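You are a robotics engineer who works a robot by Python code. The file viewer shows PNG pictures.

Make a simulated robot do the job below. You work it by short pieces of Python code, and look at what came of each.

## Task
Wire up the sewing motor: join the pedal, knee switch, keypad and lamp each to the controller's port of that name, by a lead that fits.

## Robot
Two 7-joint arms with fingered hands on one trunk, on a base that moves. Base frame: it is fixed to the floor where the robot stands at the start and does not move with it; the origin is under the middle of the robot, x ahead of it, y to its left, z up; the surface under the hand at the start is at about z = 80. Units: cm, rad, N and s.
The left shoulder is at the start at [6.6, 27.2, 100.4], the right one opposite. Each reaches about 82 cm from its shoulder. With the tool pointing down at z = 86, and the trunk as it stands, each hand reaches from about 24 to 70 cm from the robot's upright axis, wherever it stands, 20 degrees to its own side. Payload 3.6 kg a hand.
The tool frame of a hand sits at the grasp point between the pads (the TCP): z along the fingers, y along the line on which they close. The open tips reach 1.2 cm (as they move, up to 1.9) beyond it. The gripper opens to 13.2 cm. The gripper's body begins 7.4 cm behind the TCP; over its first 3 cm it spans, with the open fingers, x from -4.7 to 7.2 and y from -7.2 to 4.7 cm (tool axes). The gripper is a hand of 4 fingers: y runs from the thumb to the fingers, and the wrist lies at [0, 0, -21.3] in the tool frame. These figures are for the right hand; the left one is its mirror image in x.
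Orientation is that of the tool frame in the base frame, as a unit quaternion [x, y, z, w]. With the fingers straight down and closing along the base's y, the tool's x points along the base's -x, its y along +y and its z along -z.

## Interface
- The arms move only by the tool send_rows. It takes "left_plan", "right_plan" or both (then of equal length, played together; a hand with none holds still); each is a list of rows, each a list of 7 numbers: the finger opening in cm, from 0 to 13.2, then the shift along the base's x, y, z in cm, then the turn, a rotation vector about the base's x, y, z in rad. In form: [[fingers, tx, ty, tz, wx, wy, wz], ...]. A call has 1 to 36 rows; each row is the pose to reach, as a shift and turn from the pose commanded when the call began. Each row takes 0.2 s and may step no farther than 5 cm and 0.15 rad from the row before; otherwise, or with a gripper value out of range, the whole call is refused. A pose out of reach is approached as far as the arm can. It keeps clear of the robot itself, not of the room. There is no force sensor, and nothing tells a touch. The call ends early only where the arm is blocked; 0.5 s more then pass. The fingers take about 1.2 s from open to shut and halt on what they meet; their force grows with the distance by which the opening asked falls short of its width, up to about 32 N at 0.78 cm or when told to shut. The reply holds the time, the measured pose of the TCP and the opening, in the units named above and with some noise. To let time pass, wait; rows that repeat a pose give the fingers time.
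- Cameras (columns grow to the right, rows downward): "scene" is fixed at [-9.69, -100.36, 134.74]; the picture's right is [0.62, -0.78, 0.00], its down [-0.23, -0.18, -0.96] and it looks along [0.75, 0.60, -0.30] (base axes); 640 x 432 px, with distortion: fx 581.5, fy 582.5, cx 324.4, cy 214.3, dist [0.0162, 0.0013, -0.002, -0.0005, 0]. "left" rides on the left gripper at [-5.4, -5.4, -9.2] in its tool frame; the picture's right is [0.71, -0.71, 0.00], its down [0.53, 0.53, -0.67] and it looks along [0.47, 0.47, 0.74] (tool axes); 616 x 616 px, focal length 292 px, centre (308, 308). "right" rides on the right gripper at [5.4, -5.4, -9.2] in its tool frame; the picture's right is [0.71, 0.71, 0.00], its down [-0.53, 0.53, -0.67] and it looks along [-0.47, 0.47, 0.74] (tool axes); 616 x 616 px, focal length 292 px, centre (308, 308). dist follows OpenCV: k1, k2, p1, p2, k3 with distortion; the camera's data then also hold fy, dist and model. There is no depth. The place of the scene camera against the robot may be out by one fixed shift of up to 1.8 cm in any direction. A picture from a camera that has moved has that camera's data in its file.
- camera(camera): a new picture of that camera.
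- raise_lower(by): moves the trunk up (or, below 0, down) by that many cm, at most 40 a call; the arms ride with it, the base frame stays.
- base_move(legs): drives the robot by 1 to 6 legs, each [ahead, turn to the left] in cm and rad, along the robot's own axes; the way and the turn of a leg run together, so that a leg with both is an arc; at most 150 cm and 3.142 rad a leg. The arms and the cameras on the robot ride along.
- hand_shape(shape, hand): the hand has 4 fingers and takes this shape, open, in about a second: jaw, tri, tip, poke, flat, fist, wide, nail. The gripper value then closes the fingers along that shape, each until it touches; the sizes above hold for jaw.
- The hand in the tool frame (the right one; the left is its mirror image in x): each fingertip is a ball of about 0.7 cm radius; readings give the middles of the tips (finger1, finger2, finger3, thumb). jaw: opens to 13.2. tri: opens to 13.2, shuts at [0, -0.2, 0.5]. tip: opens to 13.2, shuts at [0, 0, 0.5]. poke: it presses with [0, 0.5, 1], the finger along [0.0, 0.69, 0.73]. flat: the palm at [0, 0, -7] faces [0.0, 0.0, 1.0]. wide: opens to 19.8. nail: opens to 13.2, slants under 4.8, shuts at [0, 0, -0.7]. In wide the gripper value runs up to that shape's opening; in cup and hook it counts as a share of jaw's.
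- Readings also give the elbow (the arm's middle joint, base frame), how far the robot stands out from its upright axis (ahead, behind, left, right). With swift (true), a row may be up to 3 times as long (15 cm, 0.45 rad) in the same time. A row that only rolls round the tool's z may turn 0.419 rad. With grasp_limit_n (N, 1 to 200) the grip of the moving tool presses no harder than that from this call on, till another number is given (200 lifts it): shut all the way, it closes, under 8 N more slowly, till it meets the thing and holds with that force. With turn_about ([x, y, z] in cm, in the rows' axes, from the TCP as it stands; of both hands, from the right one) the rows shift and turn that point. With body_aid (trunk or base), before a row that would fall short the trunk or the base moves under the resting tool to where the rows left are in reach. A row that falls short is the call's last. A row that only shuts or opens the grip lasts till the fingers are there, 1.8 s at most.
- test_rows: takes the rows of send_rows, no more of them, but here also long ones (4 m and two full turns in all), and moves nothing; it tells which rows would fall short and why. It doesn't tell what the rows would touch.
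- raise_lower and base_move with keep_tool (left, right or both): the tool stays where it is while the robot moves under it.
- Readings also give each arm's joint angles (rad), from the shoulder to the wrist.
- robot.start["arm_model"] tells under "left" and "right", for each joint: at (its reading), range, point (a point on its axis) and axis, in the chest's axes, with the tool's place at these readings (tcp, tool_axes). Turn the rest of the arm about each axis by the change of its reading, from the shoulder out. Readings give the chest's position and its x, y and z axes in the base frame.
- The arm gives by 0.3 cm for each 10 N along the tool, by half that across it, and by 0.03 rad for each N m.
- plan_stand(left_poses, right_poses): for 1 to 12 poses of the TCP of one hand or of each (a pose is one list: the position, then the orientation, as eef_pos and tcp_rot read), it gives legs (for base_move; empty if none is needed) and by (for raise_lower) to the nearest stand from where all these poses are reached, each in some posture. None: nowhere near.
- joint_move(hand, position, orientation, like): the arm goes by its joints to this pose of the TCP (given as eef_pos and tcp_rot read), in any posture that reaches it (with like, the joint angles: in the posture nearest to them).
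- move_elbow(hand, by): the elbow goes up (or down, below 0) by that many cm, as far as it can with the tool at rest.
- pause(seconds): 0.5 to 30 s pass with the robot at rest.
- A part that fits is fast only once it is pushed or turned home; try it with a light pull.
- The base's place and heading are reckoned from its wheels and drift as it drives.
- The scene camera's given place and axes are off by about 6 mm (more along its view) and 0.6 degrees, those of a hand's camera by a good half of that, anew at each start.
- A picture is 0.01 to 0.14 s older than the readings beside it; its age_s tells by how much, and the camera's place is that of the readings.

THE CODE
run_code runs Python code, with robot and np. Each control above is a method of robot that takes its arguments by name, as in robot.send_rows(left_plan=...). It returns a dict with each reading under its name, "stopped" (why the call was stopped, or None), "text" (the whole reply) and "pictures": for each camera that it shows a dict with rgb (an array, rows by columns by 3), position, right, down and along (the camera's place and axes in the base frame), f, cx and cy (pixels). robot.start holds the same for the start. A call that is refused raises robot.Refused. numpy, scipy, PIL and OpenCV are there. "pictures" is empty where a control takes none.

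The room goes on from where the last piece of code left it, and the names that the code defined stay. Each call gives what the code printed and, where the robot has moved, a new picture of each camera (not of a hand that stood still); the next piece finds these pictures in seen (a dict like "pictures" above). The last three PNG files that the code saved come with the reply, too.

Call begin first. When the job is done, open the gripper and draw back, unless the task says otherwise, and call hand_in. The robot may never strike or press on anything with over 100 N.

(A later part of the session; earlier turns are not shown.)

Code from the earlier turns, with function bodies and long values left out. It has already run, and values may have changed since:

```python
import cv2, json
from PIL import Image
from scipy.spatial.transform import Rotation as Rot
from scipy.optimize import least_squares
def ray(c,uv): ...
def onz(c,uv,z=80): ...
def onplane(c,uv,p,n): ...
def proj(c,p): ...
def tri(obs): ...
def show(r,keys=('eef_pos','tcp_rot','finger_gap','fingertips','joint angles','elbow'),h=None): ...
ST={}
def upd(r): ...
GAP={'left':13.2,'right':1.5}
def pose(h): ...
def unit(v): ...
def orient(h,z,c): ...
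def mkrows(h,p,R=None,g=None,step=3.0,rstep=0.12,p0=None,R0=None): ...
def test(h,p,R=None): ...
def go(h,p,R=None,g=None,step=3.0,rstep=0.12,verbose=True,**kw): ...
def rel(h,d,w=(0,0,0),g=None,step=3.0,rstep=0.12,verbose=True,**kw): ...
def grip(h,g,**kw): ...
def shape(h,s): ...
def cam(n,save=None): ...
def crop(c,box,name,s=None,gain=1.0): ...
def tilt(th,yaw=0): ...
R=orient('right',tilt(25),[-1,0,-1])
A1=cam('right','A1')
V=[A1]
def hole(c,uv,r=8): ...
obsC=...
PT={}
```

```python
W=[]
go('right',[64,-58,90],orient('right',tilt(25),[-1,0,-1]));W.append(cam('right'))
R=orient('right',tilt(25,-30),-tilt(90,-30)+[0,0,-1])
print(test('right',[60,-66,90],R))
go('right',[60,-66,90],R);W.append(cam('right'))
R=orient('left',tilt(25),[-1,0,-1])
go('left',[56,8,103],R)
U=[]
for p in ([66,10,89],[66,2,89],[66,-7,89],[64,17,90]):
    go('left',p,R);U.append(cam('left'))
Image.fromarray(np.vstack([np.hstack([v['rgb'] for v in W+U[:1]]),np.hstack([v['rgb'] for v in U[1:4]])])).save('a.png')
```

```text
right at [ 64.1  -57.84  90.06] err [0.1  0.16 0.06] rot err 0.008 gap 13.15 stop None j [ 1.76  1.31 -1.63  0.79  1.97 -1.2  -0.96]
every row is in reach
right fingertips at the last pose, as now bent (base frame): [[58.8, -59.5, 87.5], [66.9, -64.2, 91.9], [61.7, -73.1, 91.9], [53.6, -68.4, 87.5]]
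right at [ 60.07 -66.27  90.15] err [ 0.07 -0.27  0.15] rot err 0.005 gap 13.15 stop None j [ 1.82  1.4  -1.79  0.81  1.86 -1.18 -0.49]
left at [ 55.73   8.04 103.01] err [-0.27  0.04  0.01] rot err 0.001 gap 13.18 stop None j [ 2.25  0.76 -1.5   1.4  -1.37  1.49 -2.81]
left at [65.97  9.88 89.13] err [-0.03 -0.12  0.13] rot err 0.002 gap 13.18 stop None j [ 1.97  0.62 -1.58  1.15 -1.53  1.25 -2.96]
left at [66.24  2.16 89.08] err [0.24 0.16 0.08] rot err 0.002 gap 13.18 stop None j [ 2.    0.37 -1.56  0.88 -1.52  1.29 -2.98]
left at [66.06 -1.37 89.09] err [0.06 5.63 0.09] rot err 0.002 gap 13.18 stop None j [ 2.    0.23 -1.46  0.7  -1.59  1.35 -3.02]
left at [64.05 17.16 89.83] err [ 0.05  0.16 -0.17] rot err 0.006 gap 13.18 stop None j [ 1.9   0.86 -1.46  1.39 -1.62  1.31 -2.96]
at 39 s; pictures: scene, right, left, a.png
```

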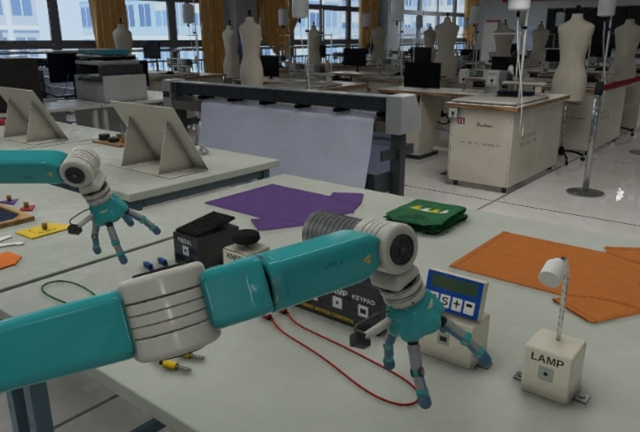

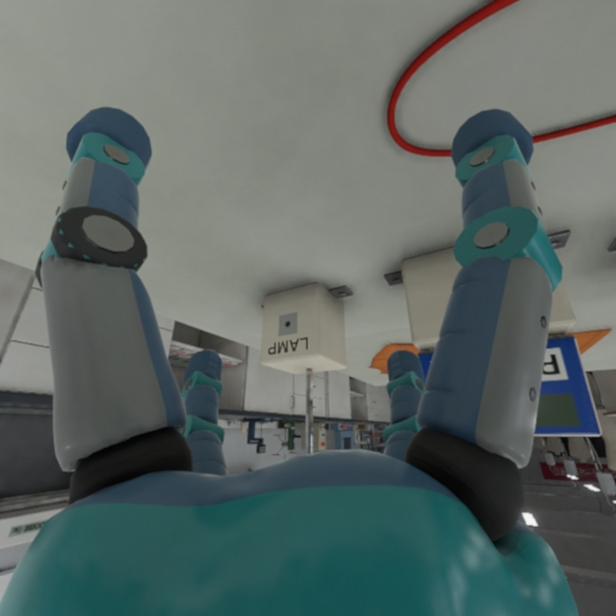

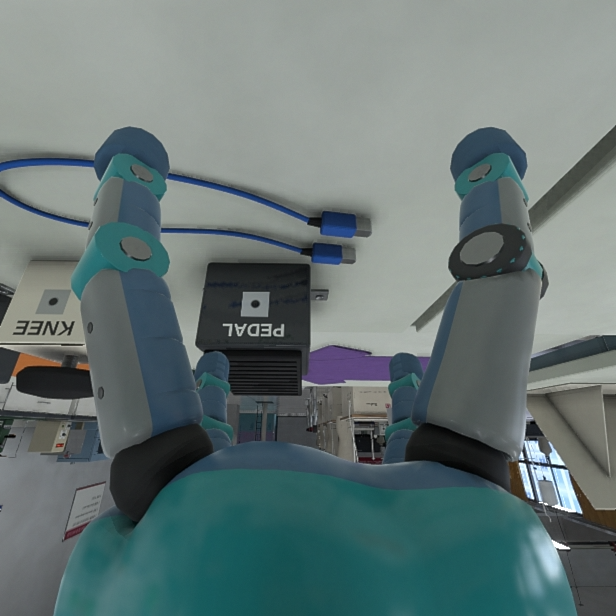

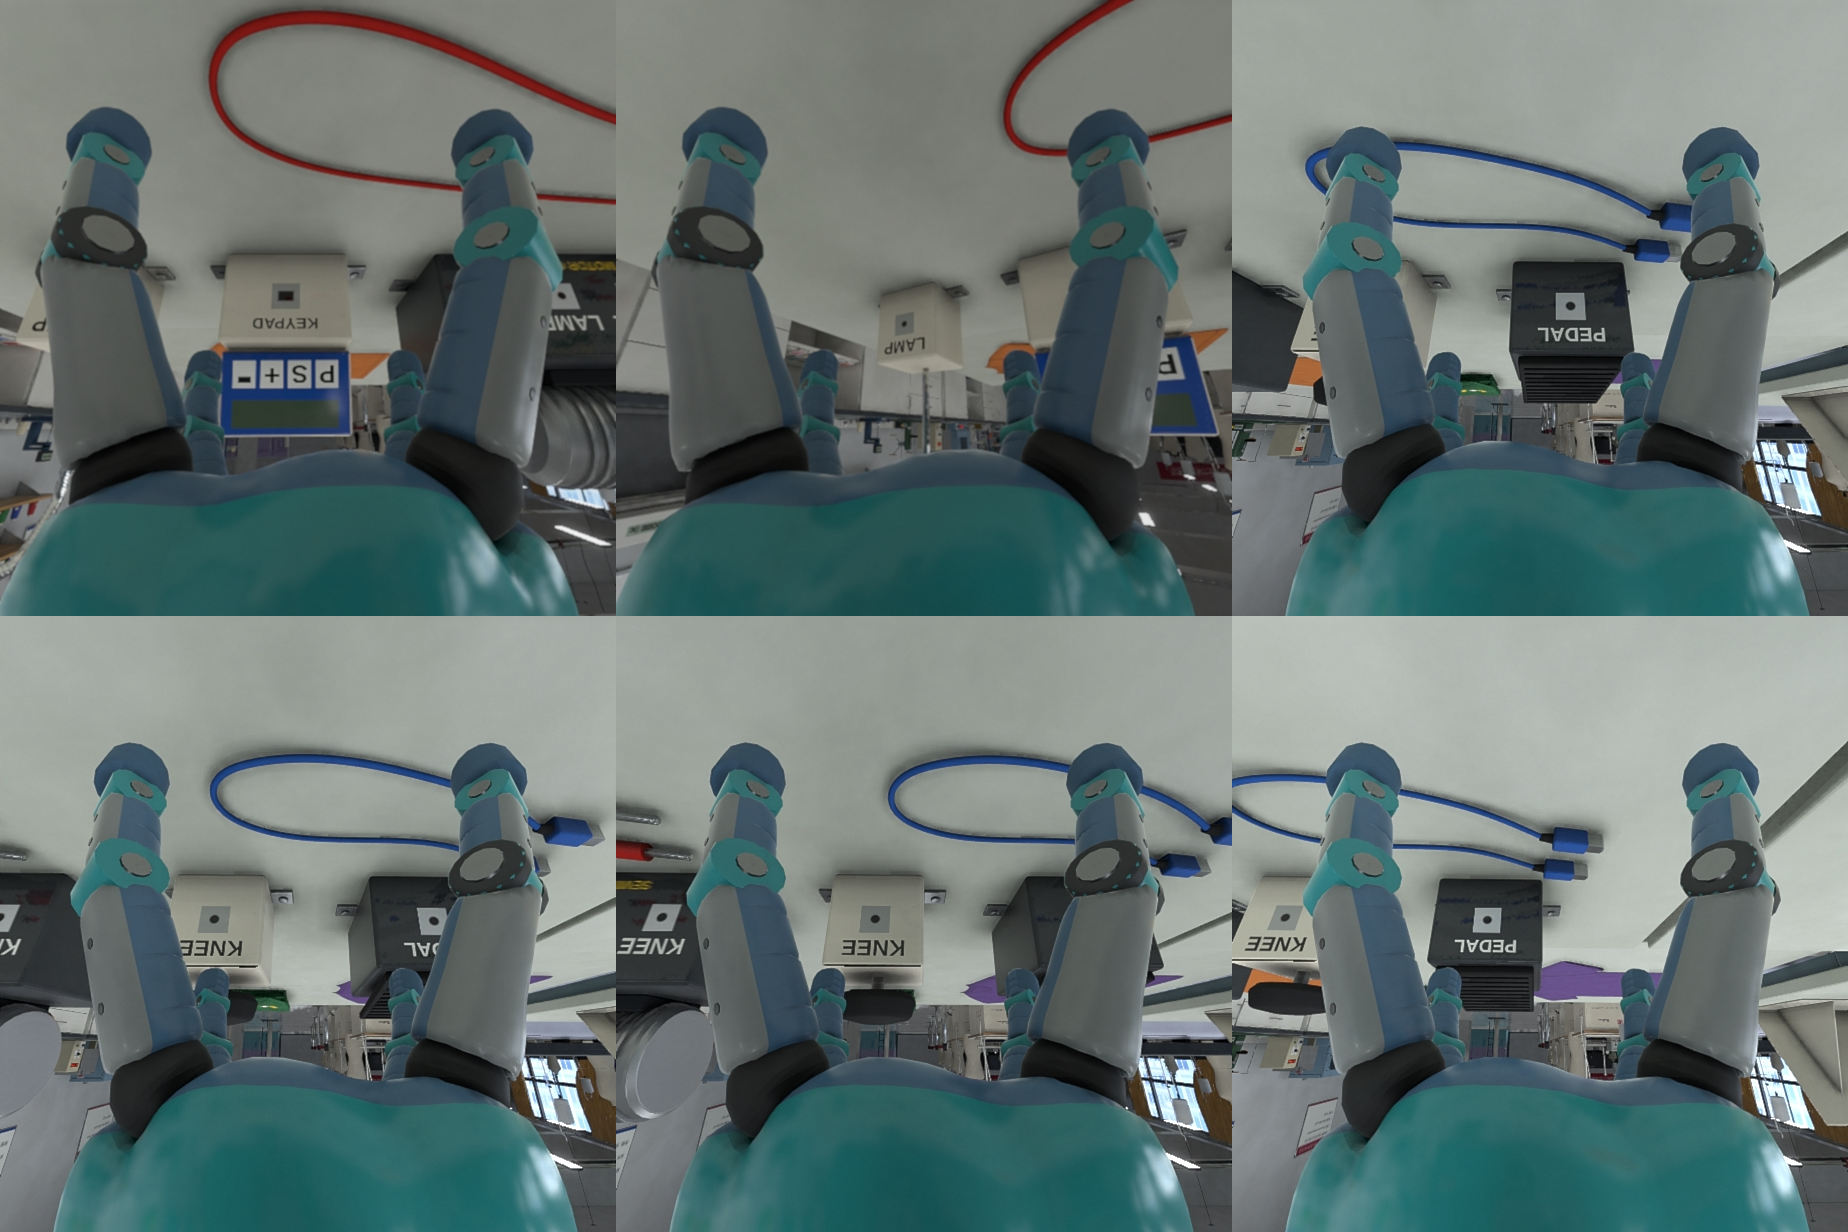

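```python
def holes(n,lst,r=8):
    ob=[(c,)+hole(c,uv,r) for c,uv in lst]
    if len(ob)>1: p,res=tri([(a,b) for a,b,_ in ob])
    else: p=onplane(ob[0][0],ob[0][1],[76.1,0,0],[1,0,0]);res=[0]
    PT[n]=p
    ds=[]
    for c,q,info in ob:
        J=np.array([proj(c,p+[0,.1,0])-proj(c,p),proj(c,p+[0,0,.1])-proj(c,p)])*10
        ds.append(np.sqrt(info[1]/abs(np.linalg.det(J))*4/np.pi))
    print(n,p,np.array(res).ravel(),np.round(ds,3).tolist())
holes('dPED',[(U[0],(338,306)),(U[3],(255,303))])
holes('dKNEE',[(U[1],(214,302)),(U[2],(259,302)),(U[3],(53,302))])
holes('cKNEE_L',[(U[2],(47,302))])
holes('dKEY',[(W[0],(286,296)),(V[5],(164,296))],10)
holes('dLAMP',[(W[1],(288,324))],6)
print(onplane(W[0],(220,346),[76.1,0,0],[1,0,0]),onplane(W[0],(228,255),[76.1,0,0],[1,0,0]),onplane(V[1],(229,356),[76.1,0,0],[1,0,0]),onplane(V[1],(236,264),[76.1,0,0],[1,0,0]))
crop(U[3],(290,190,390,280),'a')
go('left',[64,19,86],orient('left',tilt(0),[-1,0,-1]))
B1=cam('left');crop(B1,(220,180,400,360),'b')
go('right',[55,-45,100],orient('right',tilt(0),[-1,0,-1]))
go('right',[46,-17,89],orient('right',tilt(0),[-1,0,-1]))
G1=cam('right');crop(G1,(150,120,470,400),'c')
```

```text
dPED [76.96 12.55 84.52] [ 0.   -0.5  -0.    0.46] [0.745, 0.741]
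dKNEE [76.98 -5.31 84.36] [-0.42  0.57  0.3  -1.    0.14  0.4 ] [0.737, 0.718, 0.743]
cKNEE_L [ 76.1  -21.81  84.71] [0] [0.74]
dKEY [ 75.57 -59.85  84.44] [-0.02 -0.57  0.02  0.48] [1.158, 1.195]
dLAMP [ 76.1  -78.06  83.98] [0] [0.659]
[ 76.1  -65.06  88.73] [ 76.1  -65.32  80.07] [ 76.1  -45.91  87.85] [ 76.1  -46.13  80.12]
left at [63.98 17.28 89.38] err [-0.02 -1.72  3.38] rot err 0.382 gap 13.18 stop None j [ 1.89  0.84 -1.46  1.33 -1.57  1.34 -3.01]
right at [ 54.89 -44.9  100.11] err [-0.11  0.1   0.11] rot err 0.005 gap 13.15 stop None j [ 2.08  1.25 -1.67  1.01  1.95 -1.82 -0.61]
right at [ 46.03 -17.03  89.  ] err [ 0.03 -0.03  0.  ] rot err 0.002 gap 13.15 stop None j [ 2.1   1.03 -1.67  1.81  2.03 -1.4   0.33]
at 45 s; pictures: scene, right, left, a.png, b.png, c.png
```

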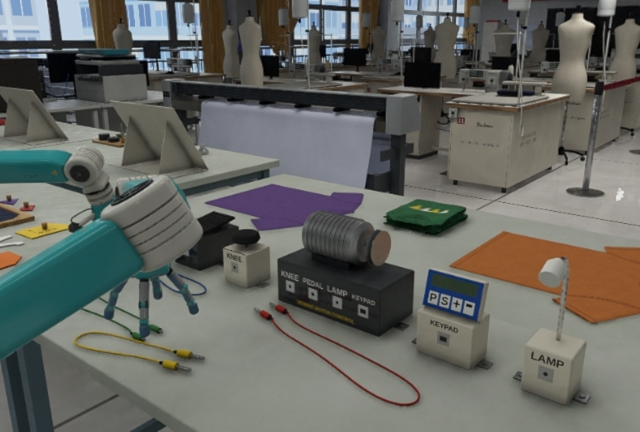

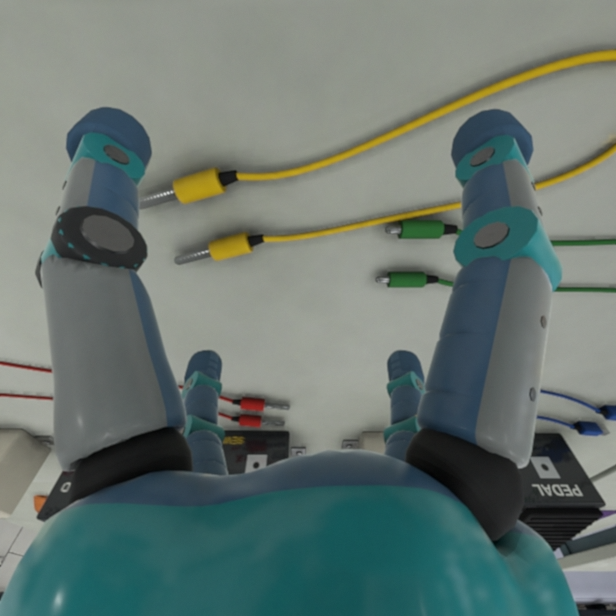

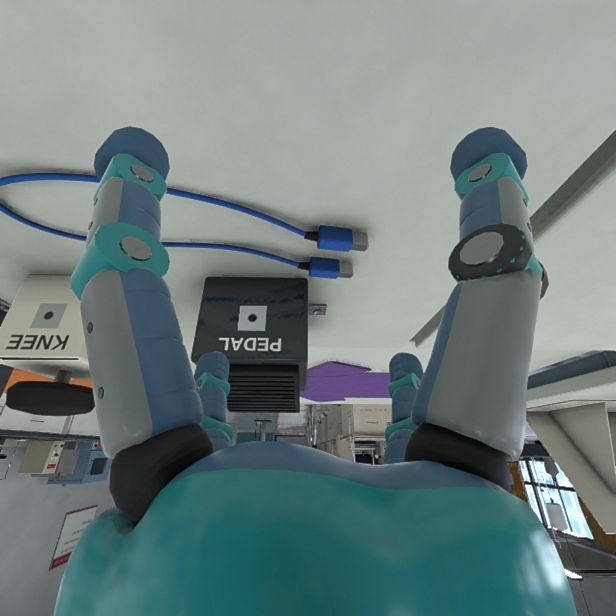

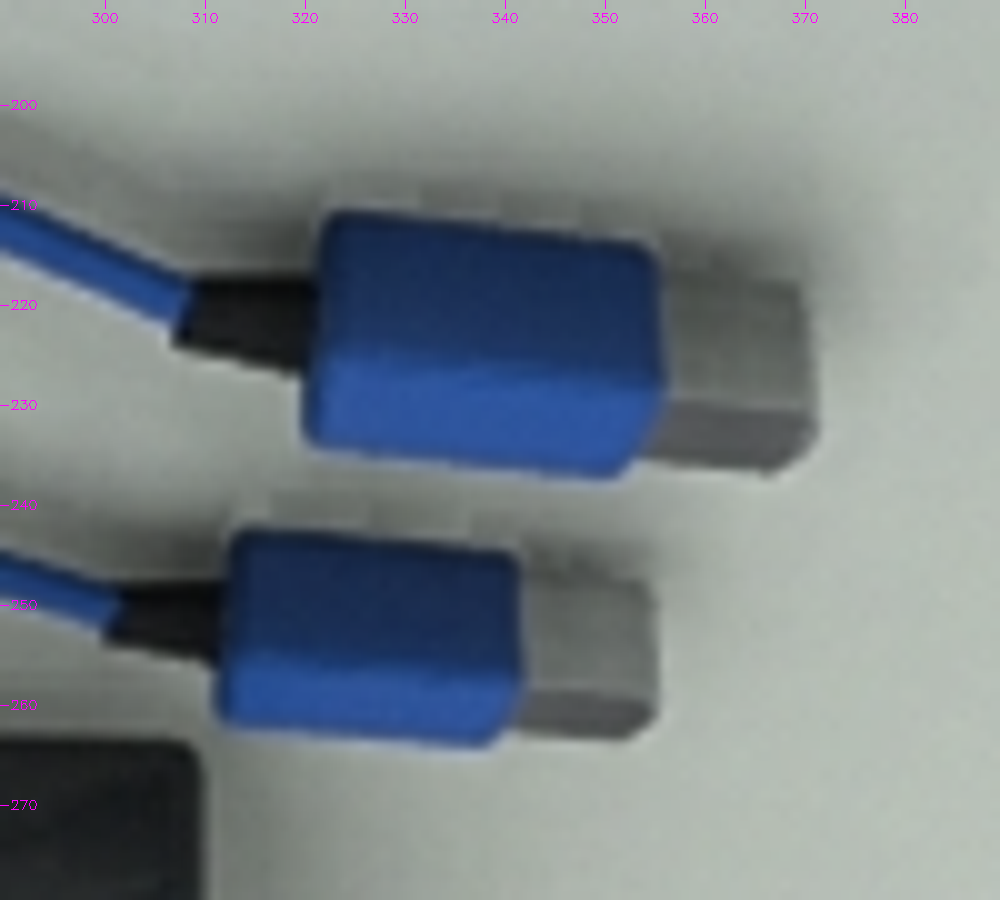

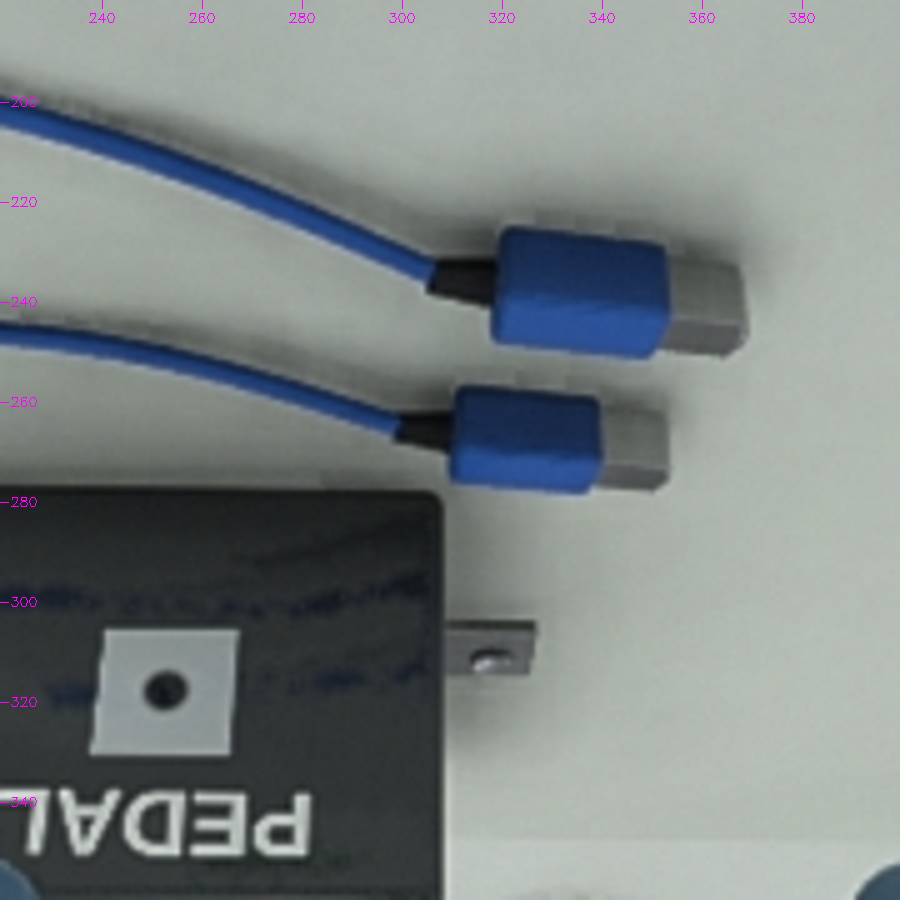

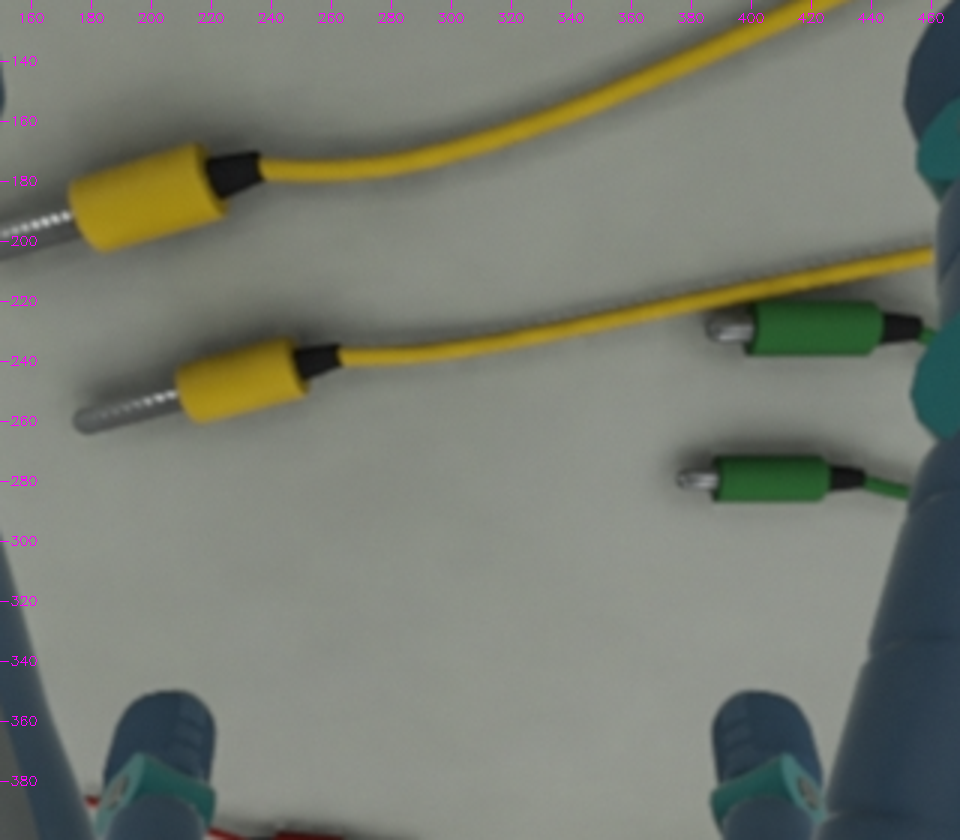

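```python
print(ST['text'][:0])
_go=go
def go(h,p,R=None,g=None,step=3.0,rstep=0.12,verbose=True,**kw):
    if g is not None: GAP[h]=g
    while True:
        rows=mkrows(h,p,R,g,step,rstep)
        r=upd(robot.send_rows(**{h+'_plan':rows[:36]},**kw))
        if len(rows)<=36 or r['stopped']: break
    pa,Ra=pose(h)
    e=pa-np.array(p);re=0 if R is None else (R*Ra.inv()).magnitude()
    bad=np.linalg.norm(e)>0.8 or re>0.05 or r['stopped']
    if verbose or bad: print(h,'at',pa,'err',e,'rot err %.3f'%re,'gap',ST[h+'_finger_gap'],'j',np.array(ST[h+'_joint angles']))
    if bad:
        print([l for l in r['text'].split('\n') if 'short' in l or 'stop' in l or 'block' in l]);raise RuntimeError('move fell short '+str(r['stopped']))
    return r
CAMP={'right':np.array([5.4,-5.4,-9.2]),'left':np.array([-5.4,-5.4,-9.2])}
CAMA={'right':unit([-0.47,0.47,0.745]),'left':unit([0.47,0.47,0.745])}
def lookpose(h,target,az,el,roll,dist,pitch=0):
    # camera looks along azimuth az, down by el; roll 0: camera under the hand (picture upside down)
    a=tilt(90-el,az)
    up=unit(np.array([0,0,1.])-a*a[2])
    dn=Rot.from_rotvec(a*np.radians(roll)).apply(up)   # picture down direction
    pc=np.array(target)-a*dist
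    rt=np.cross(dn,a)
    Rp=Rot.from_rotvec(rt*np.radians(-pitch));a=Rp.apply(a);dn=Rp.apply(dn)
    at=CAMA[h];dt=unit(-(np.array([0,0,1.])-at*at[2]))
    R=Rot.from_matrix(np.array([a,dn,np.cross(a,dn)]).T@np.array([at,dt,np.cross(at,dt)]))
    return pc-R.apply(CAMP[h]),R
BOX=[([76,-46.2,80],[88,-19.8,88.8]),([77.5,-43,88],[87,-24,98]),([76,-65.3,80],[83,-54.8,97]),([76,-82,80],[83,-74.5,89]),([72,-81,94],[82,-76,102]),([76,-9.6,80],[83.5,-2.2,92.5]),([76,7.3,80],[89,16.8,92])]
def handpts(h,g=13.2):
    s=1 if h=='right' else -1
    d=g/2+0.7;pts=[]
    for u in ([1,0],[0,1],[-1,0],[0,-1]):
        u=np.array(u+[0.])
        pts+=[(u*d+[0,0,.5],0.9),(u*max(d-1,4.3)+[0,0,-3],1.2),(u*3.5+[0,0,-7],1.3)]
    pts+=[(np.array([0,0,-10.]),4.8),(np.array([0,0,-15.]),4.5),(np.array([0,0,-21.3]),5.5),(np.array([5.6*s,-5.6,-10.]),2.8)]
    return pts
def clear(h,p,R,g=13.2):
    m=99
    for q,r in handpts(h,g):
        q=np.array(p)+R.apply(q)
        if q[0]>32: m=min(m,q[2]-80-r)
        for lo,hi in BOX: m=min(m,np.linalg.norm(q-np.clip(q,lo,hi))-r)
    return m
def pathclear(h,p,R,g=13.2,frm=None):
    pa,Ra=frm or pose(h);w=(R*Ra.inv()).as_rotvec()
    return min(clear(h,pa+(np.array(p)-pa)*t,Rot.from_rotvec(w*t)*Ra,g) for t in np.linspace(0,1,15))
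go('right',[52,-30,98],None)
for args in [(0,30,0,26),(25,35,45,26),(-25,35,-45,26),(30,40,90,26),(-30,40,-90,26),(10,55,135,26),(0,60,180,26),(-10,55,-135,26)]:
    p,R=lookpose('right',[76,-33,84.3],*args);print(args,p,R.apply([0,0,1]),'%.1f'%clear('right',p,R),test('right',p,R).split('\n')[0][:150])
for args in [(0,30,0,26),(25,35,45,26),(-25,35,-45,26),(30,40,90,26),(-30,40,-90,26),(10,55,135,26),(0,60,180,26),(-10,55,-135,26)]:
    p,R=lookpose('left',[76,3,84.3],*args);print(args,p,R.apply([0,0,1]),'%.1f'%clear('left',p,R),test('left',p,R).split('\n')[0][:150])
```

```text
right at [ 51.94 -30.04  98.03] err [-0.06 -0.04  0.03] rot err 0.000 gap 13.15 j [ 2.14  1.19 -1.64  1.44  2.05 -1.69 -0.13]
(0, 30, 0, 26) [ 63.62 -33.    90.96] [ 0.31  0.   -0.95] 7.1 every row is in reach
(25, 35, 45, 26) [ 65.28 -37.66  92.11] [ 0.11  0.57 -0.81] 5.0 right hand would fall short: row 3 (row 3: the arm is stretched; short by 0.5 cm and 0.017 rad; no clear posture reaches the last pose from here; it d
(-25, 35, -45, 26) [ 65.28 -28.34  92.11] [ 0.11 -0.57 -0.81] 5.0 every row is in reach
(30, 40, 90, 26) [ 66.47 -38.01  93.33] [ 0.16  0.86 -0.48] 3.0 right hand would fall short: row 4, 5 (row 4: the arm is stretched; short by 0.5 cm and 0.035 rad; no clear posture reaches the last pose from here; i
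(-30, 40, -90, 26) [ 66.47 -27.99  93.33] [ 0.16 -0.86 -0.48] 3.0 every row is in reach
(10, 55, 135, 26) [ 68.25 -34.06  95.98] [ 0.72  0.6  -0.34] 4.2 every row is in reach
(0, 60, 180, 26) [ 69.34 -33.    96.68] [ 0.95  0.   -0.31] 6.1 every row is in reach
(-10, 55, -135, 26) [ 68.25 -31.94  95.98] [ 0.72 -0.6  -0.34] 4.2 every row is in reach
(0, 30, 0, 26) [63.62  3.   90.96] [ 0.31  0.   -0.95] 6.4 every row is in reach
(25, 35, 45, 26) [65.28 -1.66 92.11] [ 0.11  0.57 -0.81] 5.0 left hand would fall short: row 1, 2, 3 (row 1: joint 7 at its end (1 is at the shoulder); short by 5.6 cm and 0.209 rad; no clear posture reaches the
(-25, 35, -45, 26) [65.28  7.66 92.11] [ 0.11 -0.57 -0.81] 5.0 left hand would fall short: row 1, 2, 3 (row 1: joint 7 at its end (1 is at the shoulder); short by 3.3 cm and 0.227 rad; another posture of the arm r
(30, 40, 90, 26) [66.47 -2.01 93.33] [ 0.16  0.86 -0.48] 2.4 left hand would fall short: row 1, 2, 3, 4, 5 (row 1: joint 7 at its end (1 is at the shoulder); short by 3.9 cm and 0.262 rad; no clear posture reach
(-30, 40, -90, 26) [66.47  8.01 93.33] [ 0.16 -0.86 -0.48] 2.8 every row is in reach
(10, 55, 135, 26) [68.25  1.94 95.98] [ 0.72  0.6  -0.34] 2.8 left hand would fall short: row 1, 2, 3, 4, 5, 6, 7, 8 (row 1: joint 7 at its end (1 is at the shoulder); short by 2.2 cm and 0.279 rad; no clear post
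(0, 60, 180, 26) [69.34  3.   96.68] [ 0.95  0.   -0.31] 6.9 every row is in reach
(-10, 55, -135, 26) [68.25  4.06 95.98] [ 0.72 -0.6  -0.34] 3.0 every row is in reach
at 46 s; pictures: scene, right
```

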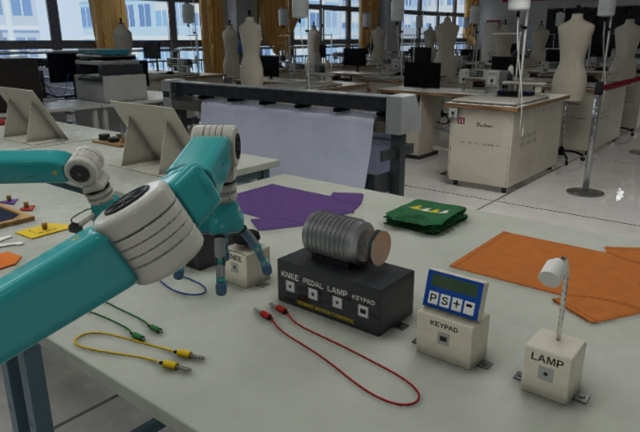

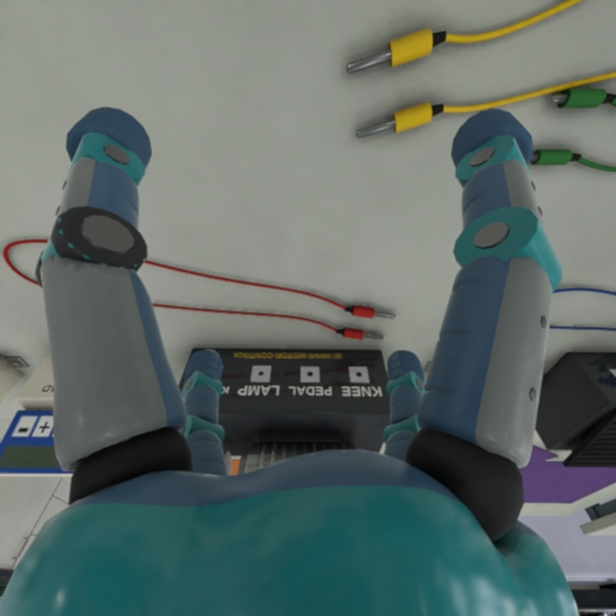

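```python
def sgo(h,p,R,minc=2.0,**kw):
    t=test(h,p,R).split('\n')[0];pc=pathclear(h,p,R,GAP[h])
    if 'every row' not in t or pc<minc:
        print('SKIP',h,np.array(p),t[:200],pc);return False
    go(h,p,R,**kw);return True
VR=[];VL=[]
for args in [(15,35,25,26),(0,30,0,24,15),(-25,35,-45,26),(-30,40,-90,26),(-10,55,-135,26),(0,55,180,26,-15),(0,50,180,24,10)]:
    p,R=lookpose('right',[76,-33,84.3],*args)
    if sgo('right',p,R): VR.append(cam('right'));print(ST['right_elbow'])
for args in [(-30,40,-90,28),(-10,55,-135,28),(0,55,180,26,-15),(0,50,180,26,10),(10,55,135,28)]:
    p,R=lookpose('left',[76,3,84.3],*args)
    if sgo('left',p,R): VL.append(cam('left'));print(ST['left_elbow'])
def mosaic(lst,name,nc=4,s=0.75):
    ims=[cv2.resize(v['rgb'] if isinstance(v,dict) else v,None,fx=s,fy=s,interpolation=cv2.INTER_AREA) for v in lst]
    nc=min(nc,len(ims))
    while len(ims)%nc: ims.append(ims[0]*0)
    Image.fromarray(np.vstack([np.hstack(ims[i:i+nc]) for i in range(0,len(ims),nc)])).save(name+'.png')
mosaic(VR+VL,'a')
```

```text
right at [ 64.6  -35.69  92.04] err [-0.02  0.17 -0.  ] rot err 0.005 gap 13.15 j [ 1.82  1.08 -1.52  0.86  2.16 -1.44 -0.59]
[32.11, -44.79, 107.71]
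right at [ 66.86 -33.12  92.77] err [ 0.21 -0.12 -0.03] rot err 0.004 gap 13.15 j [ 2.03  1.18 -1.78  1.41  1.67 -1.01 -0.12]
[29.05, -46.01, 112.15]
right at [ 65.17 -28.41  92.11] err [-0.11 -0.07 -0.  ] rot err 0.006 gap 13.15 j [ 2.06  0.56 -1.92  0.78  1.66 -1.7  -0.39]
[36.31, -28.73, 110.19]
right at [ 66.54 -27.99  93.38] err [ 0.07 -0.    0.05] rot err 0.003 gap 13.15 j [ 2.02  0.34 -2.09  0.64  1.41 -1.77 -0.97]
[37.03, -22.44, 106.59]
right at [ 68.23 -31.95  95.82] err [-0.02 -0.01 -0.16] rot err 0.008 gap 13.15 j [ 2.22  0.83 -2.18  1.56  0.96 -1.32 -1.45]
[32.47, -35.71, 115.58]
right at [ 70.45 -32.96  98.25] err [-0.06  0.04  0.01] rot err 0.002 gap 13.15 j [ 2.04  1.22 -2.15  1.77 -0.18 -0.88 -1.59]
[27.83, -47.28, 111.65]
right at [ 66.96 -32.97  92.69] err [0.04 0.03 0.14] rot err 0.006 gap 13.15 j [ 2.12  1.29 -2.17  1.89  0.26 -0.71 -1.92]
[26.04, -48.33, 113.12]
left at [65.06  8.56 94.83] err [-0.08 -0.22  0.21] rot err 0.006 gap 13.18 j [ 1.55  0.79 -0.97  1.04 -0.88  1.08 -2.8 ]
[36.09, 39.56, 99.43]
left at [67.23  4.33 97.49] err [ 0.11  0.07 -0.13] rot err 0.004 gap 13.18 j [ 1.81  0.92 -1.46  1.59 -2.19  0.42 -0.29]
[34.76, 40.77, 106.84]
SKIP left [70.51  3.   98.24] left hand would fall short: row 2, 3, 4 (row 2: joint 5 at its end (1 is at the shoulder); short by 0.2 cm and 0.07 rad; another posture of the arm reaches the last pose; with body_aid the robot looks 3.9662936023780513
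left at [65.52  2.89 94.1 ] err [-0.11 -0.11  0.02] rot err 0.005 gap 13.18 j [ 1.66  0.54 -1.23  1.63 -2.8   1.46  0.7 ]
[38.2, 31.11, 99.93]
SKIP left [67.12  1.74 97.62] left hand would fall short: row 4 (row 4: the arm would meet the robot's body; short by 0.5 cm and 0.122 rad; no clear posture reaches the last pose from here; it does with the base 10.0 cm ahead and  4.522006406857685
at 66 s; pictures: scene, right, left, a.png
```

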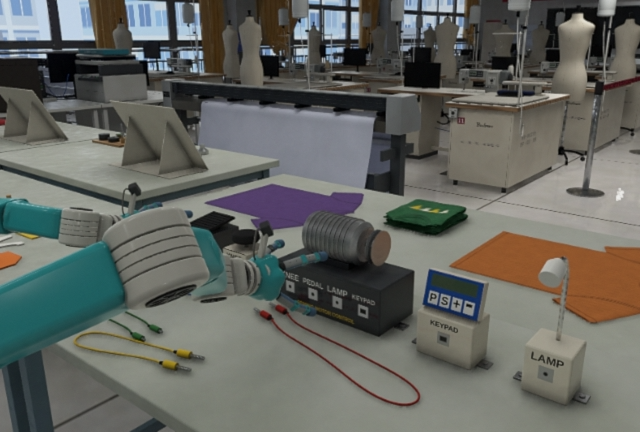

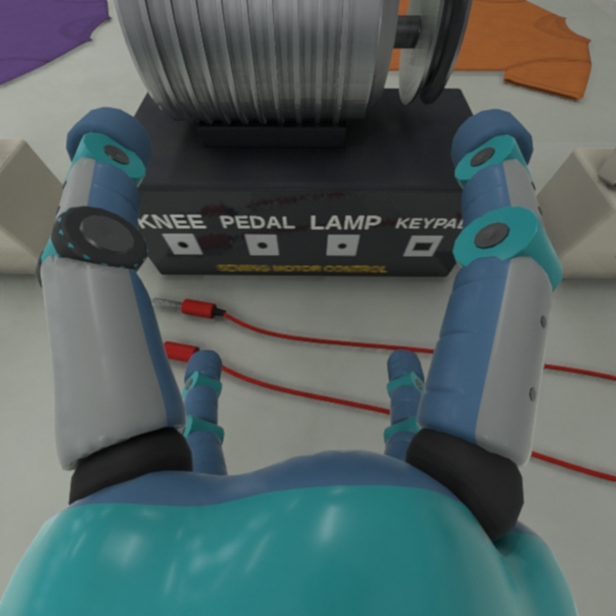

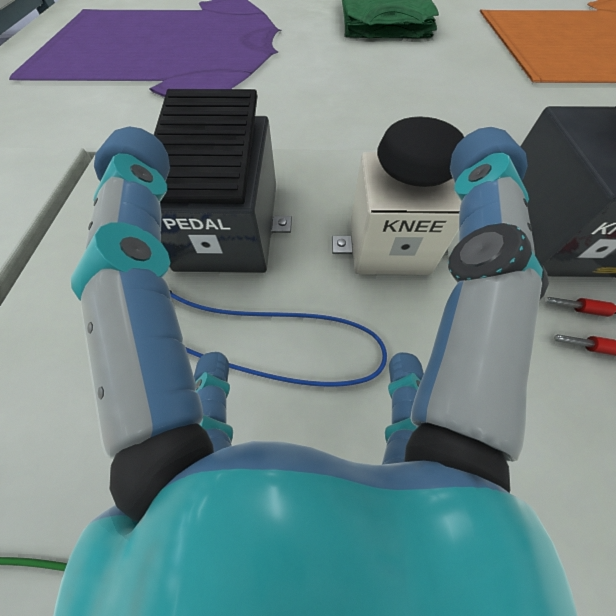

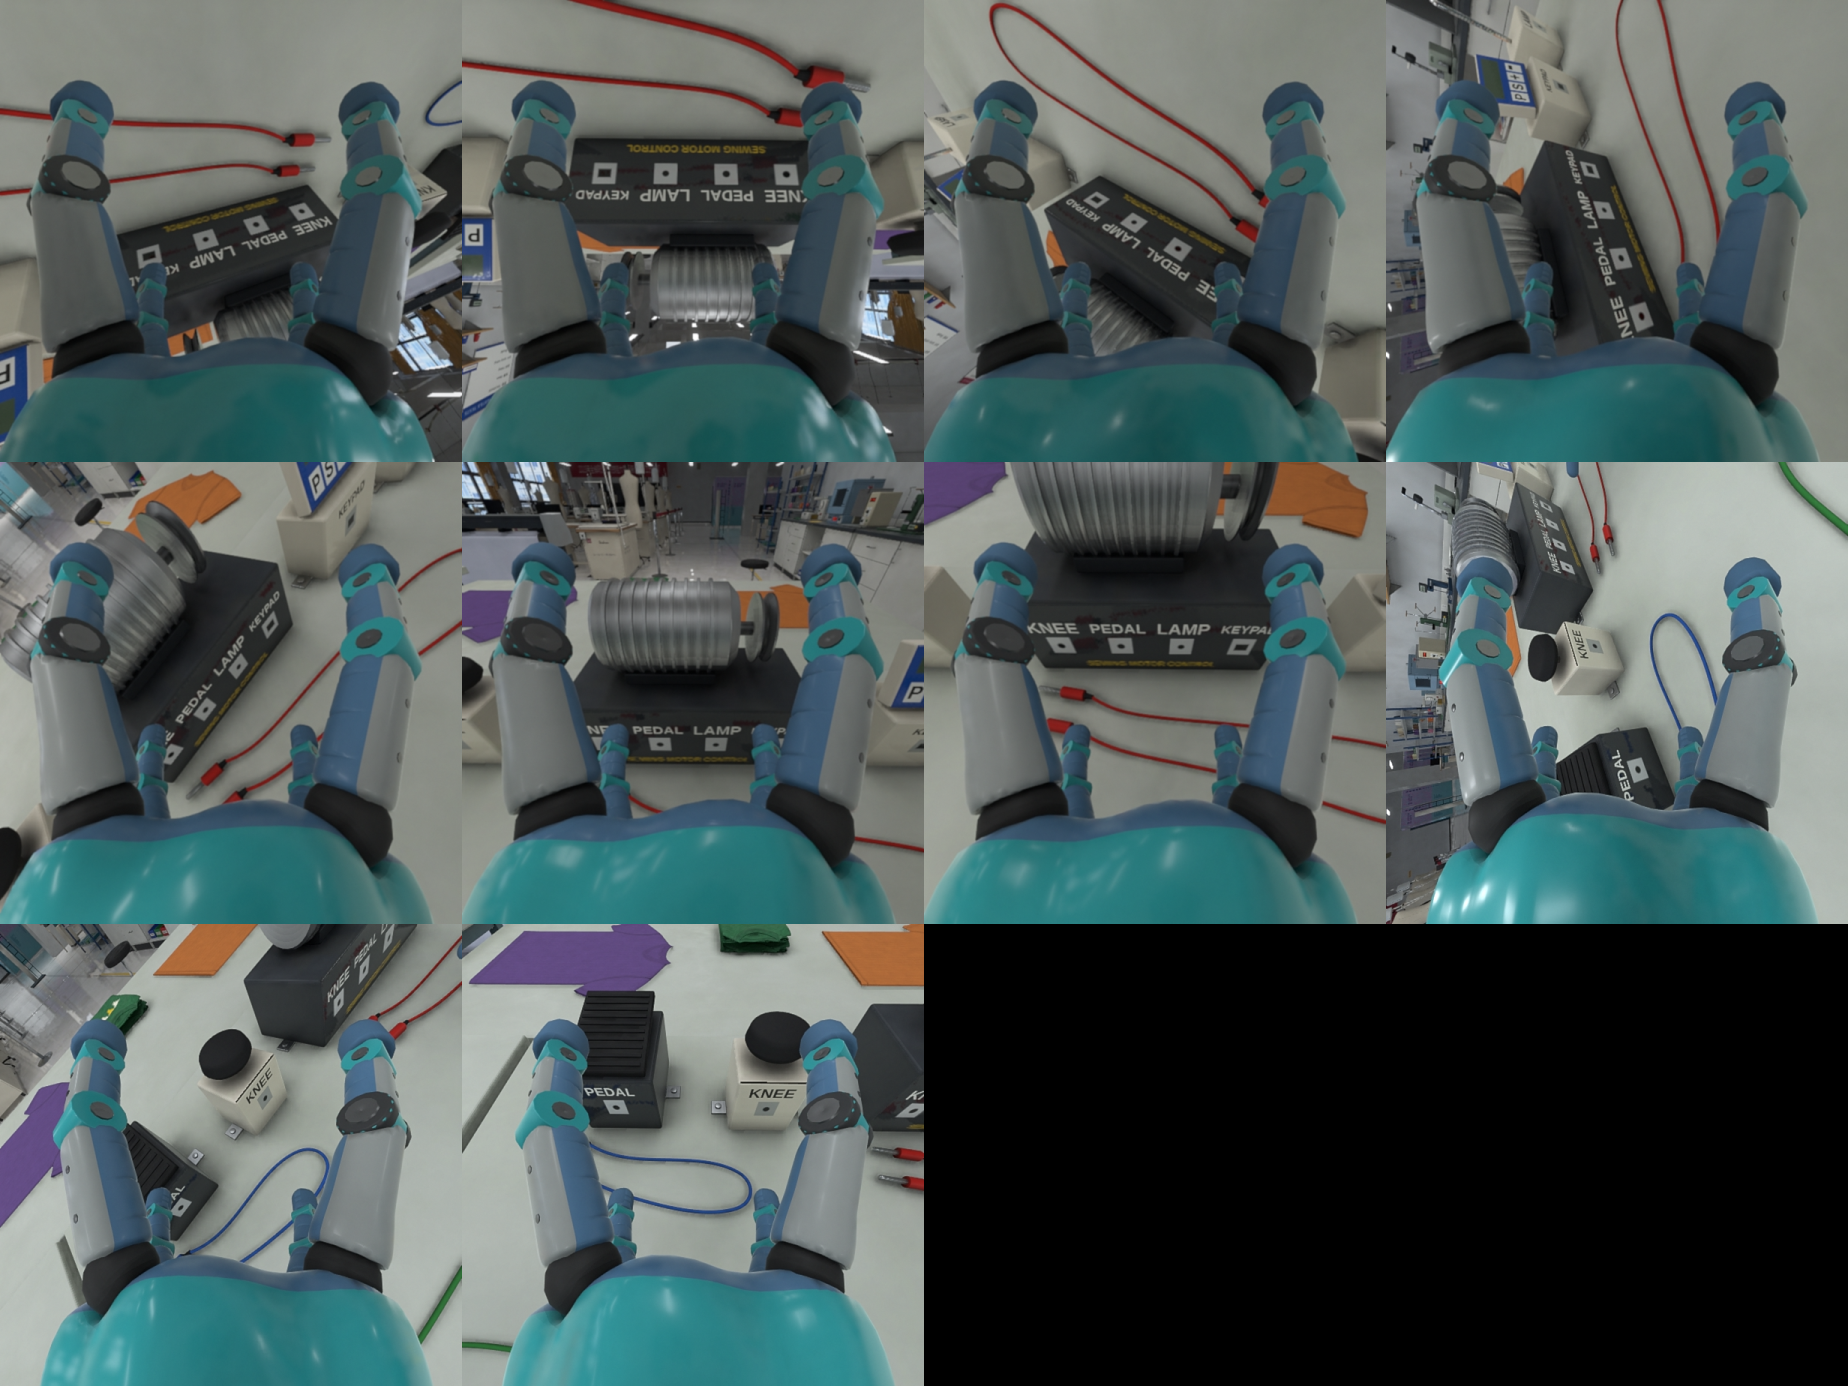

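```python
def rectify(c,p,half=3.0,s=20,ex=(0,-1,0),ey=(0,0,-1)):
    t=np.arange(-half*s,half*s+1)/s
    X,Y=np.meshgrid(t,t)
    Q=np.array(p)+X[...,None]*np.array(ex,float)+Y[...,None]*np.array(ey,float)
    uv=proj(c,Q).astype(np.float32)
    return cv2.remap(c['rgb'],uv[...,0],uv[...,1],cv2.INTER_CUBIC)
def tmpl(n,s=20):
    t=np.arange(-1.45*s,1.45*s+1)/s;X,Y=np.meshgrid(t,t)
    plate=((abs(X)<=1.2)&(abs(Y)<=1.2)).astype(np.float32)
    hl=((abs(X)<=.63)&(abs(Y)<=.45)) if 'KEY' in n else (np.hypot(X,Y)<=(.33 if 'LAMP' in n else .37))
    darkbox=n[0]=='c' or n=='dPED'
    T=np.where(hl,0.1,np.where(plate>0,0.7 if darkbox else 0.55,0.2 if darkbox else 0.75)).astype(np.float32)
    return cv2.GaussianBlur(T,(0,0),1.2)
def findport(c,n,p,half=3.0):
    q=np.array(p)-c['position']
    if np.dot(q,c['along'])<3: return None,0
    uv=proj(c,p)
    if not(12<uv[0]<c['rgb'].shape[1]-12 and 12<uv[1]<c['rgb'].shape[0]-12): return None,0
    I=rectify(c,p,half).astype(np.float32).mean(2);T=tmpl(n)
    M=cv2.matchTemplate(I,T,cv2.TM_CCOEFF_NORMED)
    iy,ix=np.unravel_index(M.argmax(),M.shape)
    if not(0<iy<M.shape[0]-1 and 0<ix<M.shape[1]-1): return None,0
    dx=.5*(M[iy,ix-1]-M[iy,ix+1])/(M[iy,ix-1]-2*M[iy,ix]+M[iy,ix+1]);dy=.5*(M[iy-1,ix]-M[iy+1,ix])/(M[iy-1,ix]-2*M[iy,ix]+M[iy+1,ix])
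    X=(ix+dx-(M.shape[1]-1)/2)/20;Y=(iy+dy-(M.shape[0]-1)/2)/20
    return proj(c,np.array(p)+[0,-X,-Y]),M.max()
PT.pop('cKNEE_L',None)
names=list(PT)
OBS=[]
for h,lst in (('right',V+W+VR+[G1]),('left',U+[B1]+VL)):
    for i,c in enumerate(lst):
        for n in names:
            uv,sc=findport(c,n,PT[n])
            if sc>0.83: OBS.append((h,c,n,uv,sc,i))
print(len(OBS),[(o[0][0],o[5],o[2],round(float(o[4]),2)) for o in OBS])
def corr(c,x):
    A=np.array([c['right'],c['down'],c['along']]).T
    u,_,vt=np.linalg.svd(A);A=u@vt
    A2=A@Rot.from_rotvec(x[3:6]).as_matrix()
    d=dict(c);d['position']=c['position']+A@x[:3];d['right'],d['down'],d['along']=A2.T
    if len(x)>6: d['f']=c['f']*(1+x[6])
    return d
def resf(x):
    r=[]
    for h,c,n,uv,sc,i in OBS:
        k=0 if h=='right' else 6
        r+=list(proj(corr(c,x[k:k+6]),x[12+3*names.index(n):15+3*names.index(n)])-uv)
    r+=list(x[0:3]/0.5*0.5)+list(x[3:6]/0.01*0.5)+list(x[6:9]/0.5*.5)+list(x[9:12]/0.01*.5)
    r+=[(x[12+3*names.index('dLAMP')]-x[12+3*names.index('dKEY')])*3]
    return np.array(r)
x0=np.r_[np.zeros(12),np.concatenate([PT[n] for n in names])]
sol=least_squares(resf,x0,loss='soft_l1');x=sol.x
print('rms before',resf(x0)[:-13].std(),'after',resf(x)[:-13].std())
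sd=np.sqrt(np.diag(np.linalg.inv(sol.jac.T@sol.jac)))*0.6
print(x[:3],np.degrees(x[3:6]),sd[:3],np.degrees(sd[3:6]));print(x[6:9],np.degrees(x[9:12]),sd[6:9],np.degrees(sd[9:12]))
for i,n in enumerate(names): print(n,x[12+3*i:15+3*i],sd[12+3*i:15+3*i])
print(resf(x)[:-13])
```

```text
71 [('r', 0, 'cKEY', 0.98), ('r', 0, 'cLAMP', 0.99), ('r', 0, 'cPED', 0.99), ('r', 0, 'cKNEE', 0.98), ('r', 1, 'cKEY', 0.98), ('r', 1, 'cLAMP', 0.99), ('r', 2, 'cLAMP', 0.99), ('r', 2, 'cPED', 0.99), ('r', 2, 'cKNEE', 0.98), ('r', 2, 'dKNEE', 0.98), ('r', 3, 'cKEY', 0.95), ('r', 3, 'cPED', 0.98), ('r', 3, 'cKNEE', 0.98), ('r', 4, 'cKEY', 0.98), ('r', 4, 'cLAMP', 0.98), ('r', 4, 'cPED', 0.98), ('r', 4, 'cKNEE', 0.97), ('r', 5, 'cKEY', 0.98), ('r', 5, 'cLAMP', 0.98), ('r', 5, 'dKEY', 0.9), ('r', 6, 'dKEY', 0.98), ('r', 7, 'dLAMP', 0.97), ('r', 8, 'cKEY', 0.95), ('r', 8, 'cLAMP', 0.99), ('r', 8, 'cPED', 0.98), ('r', 8, 'cKNEE', 0.97), ('r', 9, 'cKEY', 0.98), ('r', 9, 'cLAMP', 0.99), ('r', 9, 'cPED', 0.99), ('r', 9, 'cKNEE', 0.98), ('r', 10, 'cKEY', 0.98), ('r', 10, 'cLAMP', 0.99), ('r', 10, 'cPED', 0.99), ('r', 11, 'cKEY', 0.97), ('r', 11, 'cLAMP', 0.98), ('r', 11, 'cPED', 0.99), ('r', 11, 'cKNEE', 0.98), ('r', 11, 'dKEY', 0.96), ('r', 12, 'cKEY', 0.95), ('r', 12, 'cLAMP', 0.97), ('r', 12, 'cPED', 0.96), ('r', 12, 'cKNEE', 0.83), ('r', 13, 'cLAMP', 0.98), ('r', 13, 'cPED', 0.97), ('r', 14, 'cKEY', 0.96), ('r', 14, 'cLAMP', 0.98), ('r', 14, 'cPED', 0.96), ('r', 14, 'cKNEE', 0.96), ('r', 15, 'dPED', 0.91), ('l', 0, 'dPED', 0.98), ('l', 1, 'dPED', 0.89), ('l', 1, 'dKNEE', 0.97), ('l', 2, 'cKNEE', 0.95), ('l', 2, 'dKNEE', 0.97), ('l', 3, 'dPED', 0.98), ('l', 3, 'dKNEE', 0.95), ('l', 4, 'dPED', 0.98), ('l', 4, 'dKNEE', 0.98), ('l', 5, 'cKEY', 0.9), ('l', 5, 'cLAMP', 0.94), ('l', 5, 'cPED', 0.95),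 ('l', 5, 'cKNEE', 0.96), ('l', 5, 'dPED', 0.98), ('l', 5, 'dKNEE', 0.98), ('l', 6, 'cLAMP', 0.84), ('l', 6, 'cPED', 0.95), ('l', 6, 'cKNEE', 0.96), ('l', 6, 'dPED', 0.94), ('l', 6, 'dKNEE', 0.98), ('l', 7, 'dPED', 0.98), ('l', 7, 'dKNEE', 0.98)]
rms before 3.4613648314105565 after 0.6720306025150175
[0.08 0.15 0.16] [-0.31  0.46  0.02] [0.06 0.09 0.05] [0.18 0.12 0.07]
[-0.07  0.09 -0.39] [ 0.03  0.05 -0.05] [0.06 0.06 0.06] [0.11 0.09 0.06]
cKEY [ 76.35 -42.2   84.51] [0.05 0.03 0.04]
cLAMP [ 76.4  -35.8   84.53] [0.05 0.02 0.04]
cPED [ 76.49 -29.4   84.53] [0.04 0.02 0.04]
cKNEE [ 76.63 -22.99  84.5 ] [0.04 0.02 0.04]
dPED [76.93 12.49 84.64] [0.07 0.03 0.06]
dKNEE [76.78 -5.44 84.53] [0.05 0.03 0.04]
dKEY [ 76.01 -59.57  84.53] [0.11 0.05 0.07]
dLAMP [ 76.01 -77.57  84.41] [0.23 0.17 0.12]
[ 0.31 -0.16  0.46 -0.22  0.42 -0.15  0.25 -0.32 -0.99  0.71 -0.92  0.7   0.09 -0.27  0.24  0.04  0.19 -0.1   0.45  0.34 -0.32  0.08  0.43 -0.44  0.76 -0.62
  0.03  0.31 -0.03  0.33 -0.24  0.44 -0.73  0.76  0.72  0.01  0.82 -0.14 -0.29  0.21  0.27 -0.74  0.   -0.   -1.36 -0.28 -0.97 -0.56 -0.81 -0.34 -1.15 -0.14
  0.35 -0.13  0.61  0.39  0.78  0.57  0.47  0.94 -0.04 -1.8  -0.13 -2.12 -0.31 -2.26 -0.72  0.93 -0.64  0.69 -0.68  0.63 -0.69  0.74 -0.73  0.16  0.33  0.76
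  0.71  0.58  0.75  0.32  0.28  0.06  0.31 -0.31  0.47 -0.44 -0.46 -0.39 -0.19 -0.25 -0.11 -0.12 -0.09 -0.19  1.01 -1.1  -0.39 -0.33 -0.97  0.84 -1.03  0.55
 -3.65 -0.95 -0.52 -0.98  0.58  0.61  0.38  0.24  0.72  0.4   0.62 -0.18 -0.16  0.3   0.01 -0.02 -0.14 -0.32 -0.05  0.03  0.76 -0.61  0.44  0.01 -0.03 -0.13
  0.1  -0.11 -0.27  0.04 -0.05  0.69 -0.16  0.41  0.8  -0.25  0.59 -0.24]
at 66 s; pictures: none, as the robot has not moved
```

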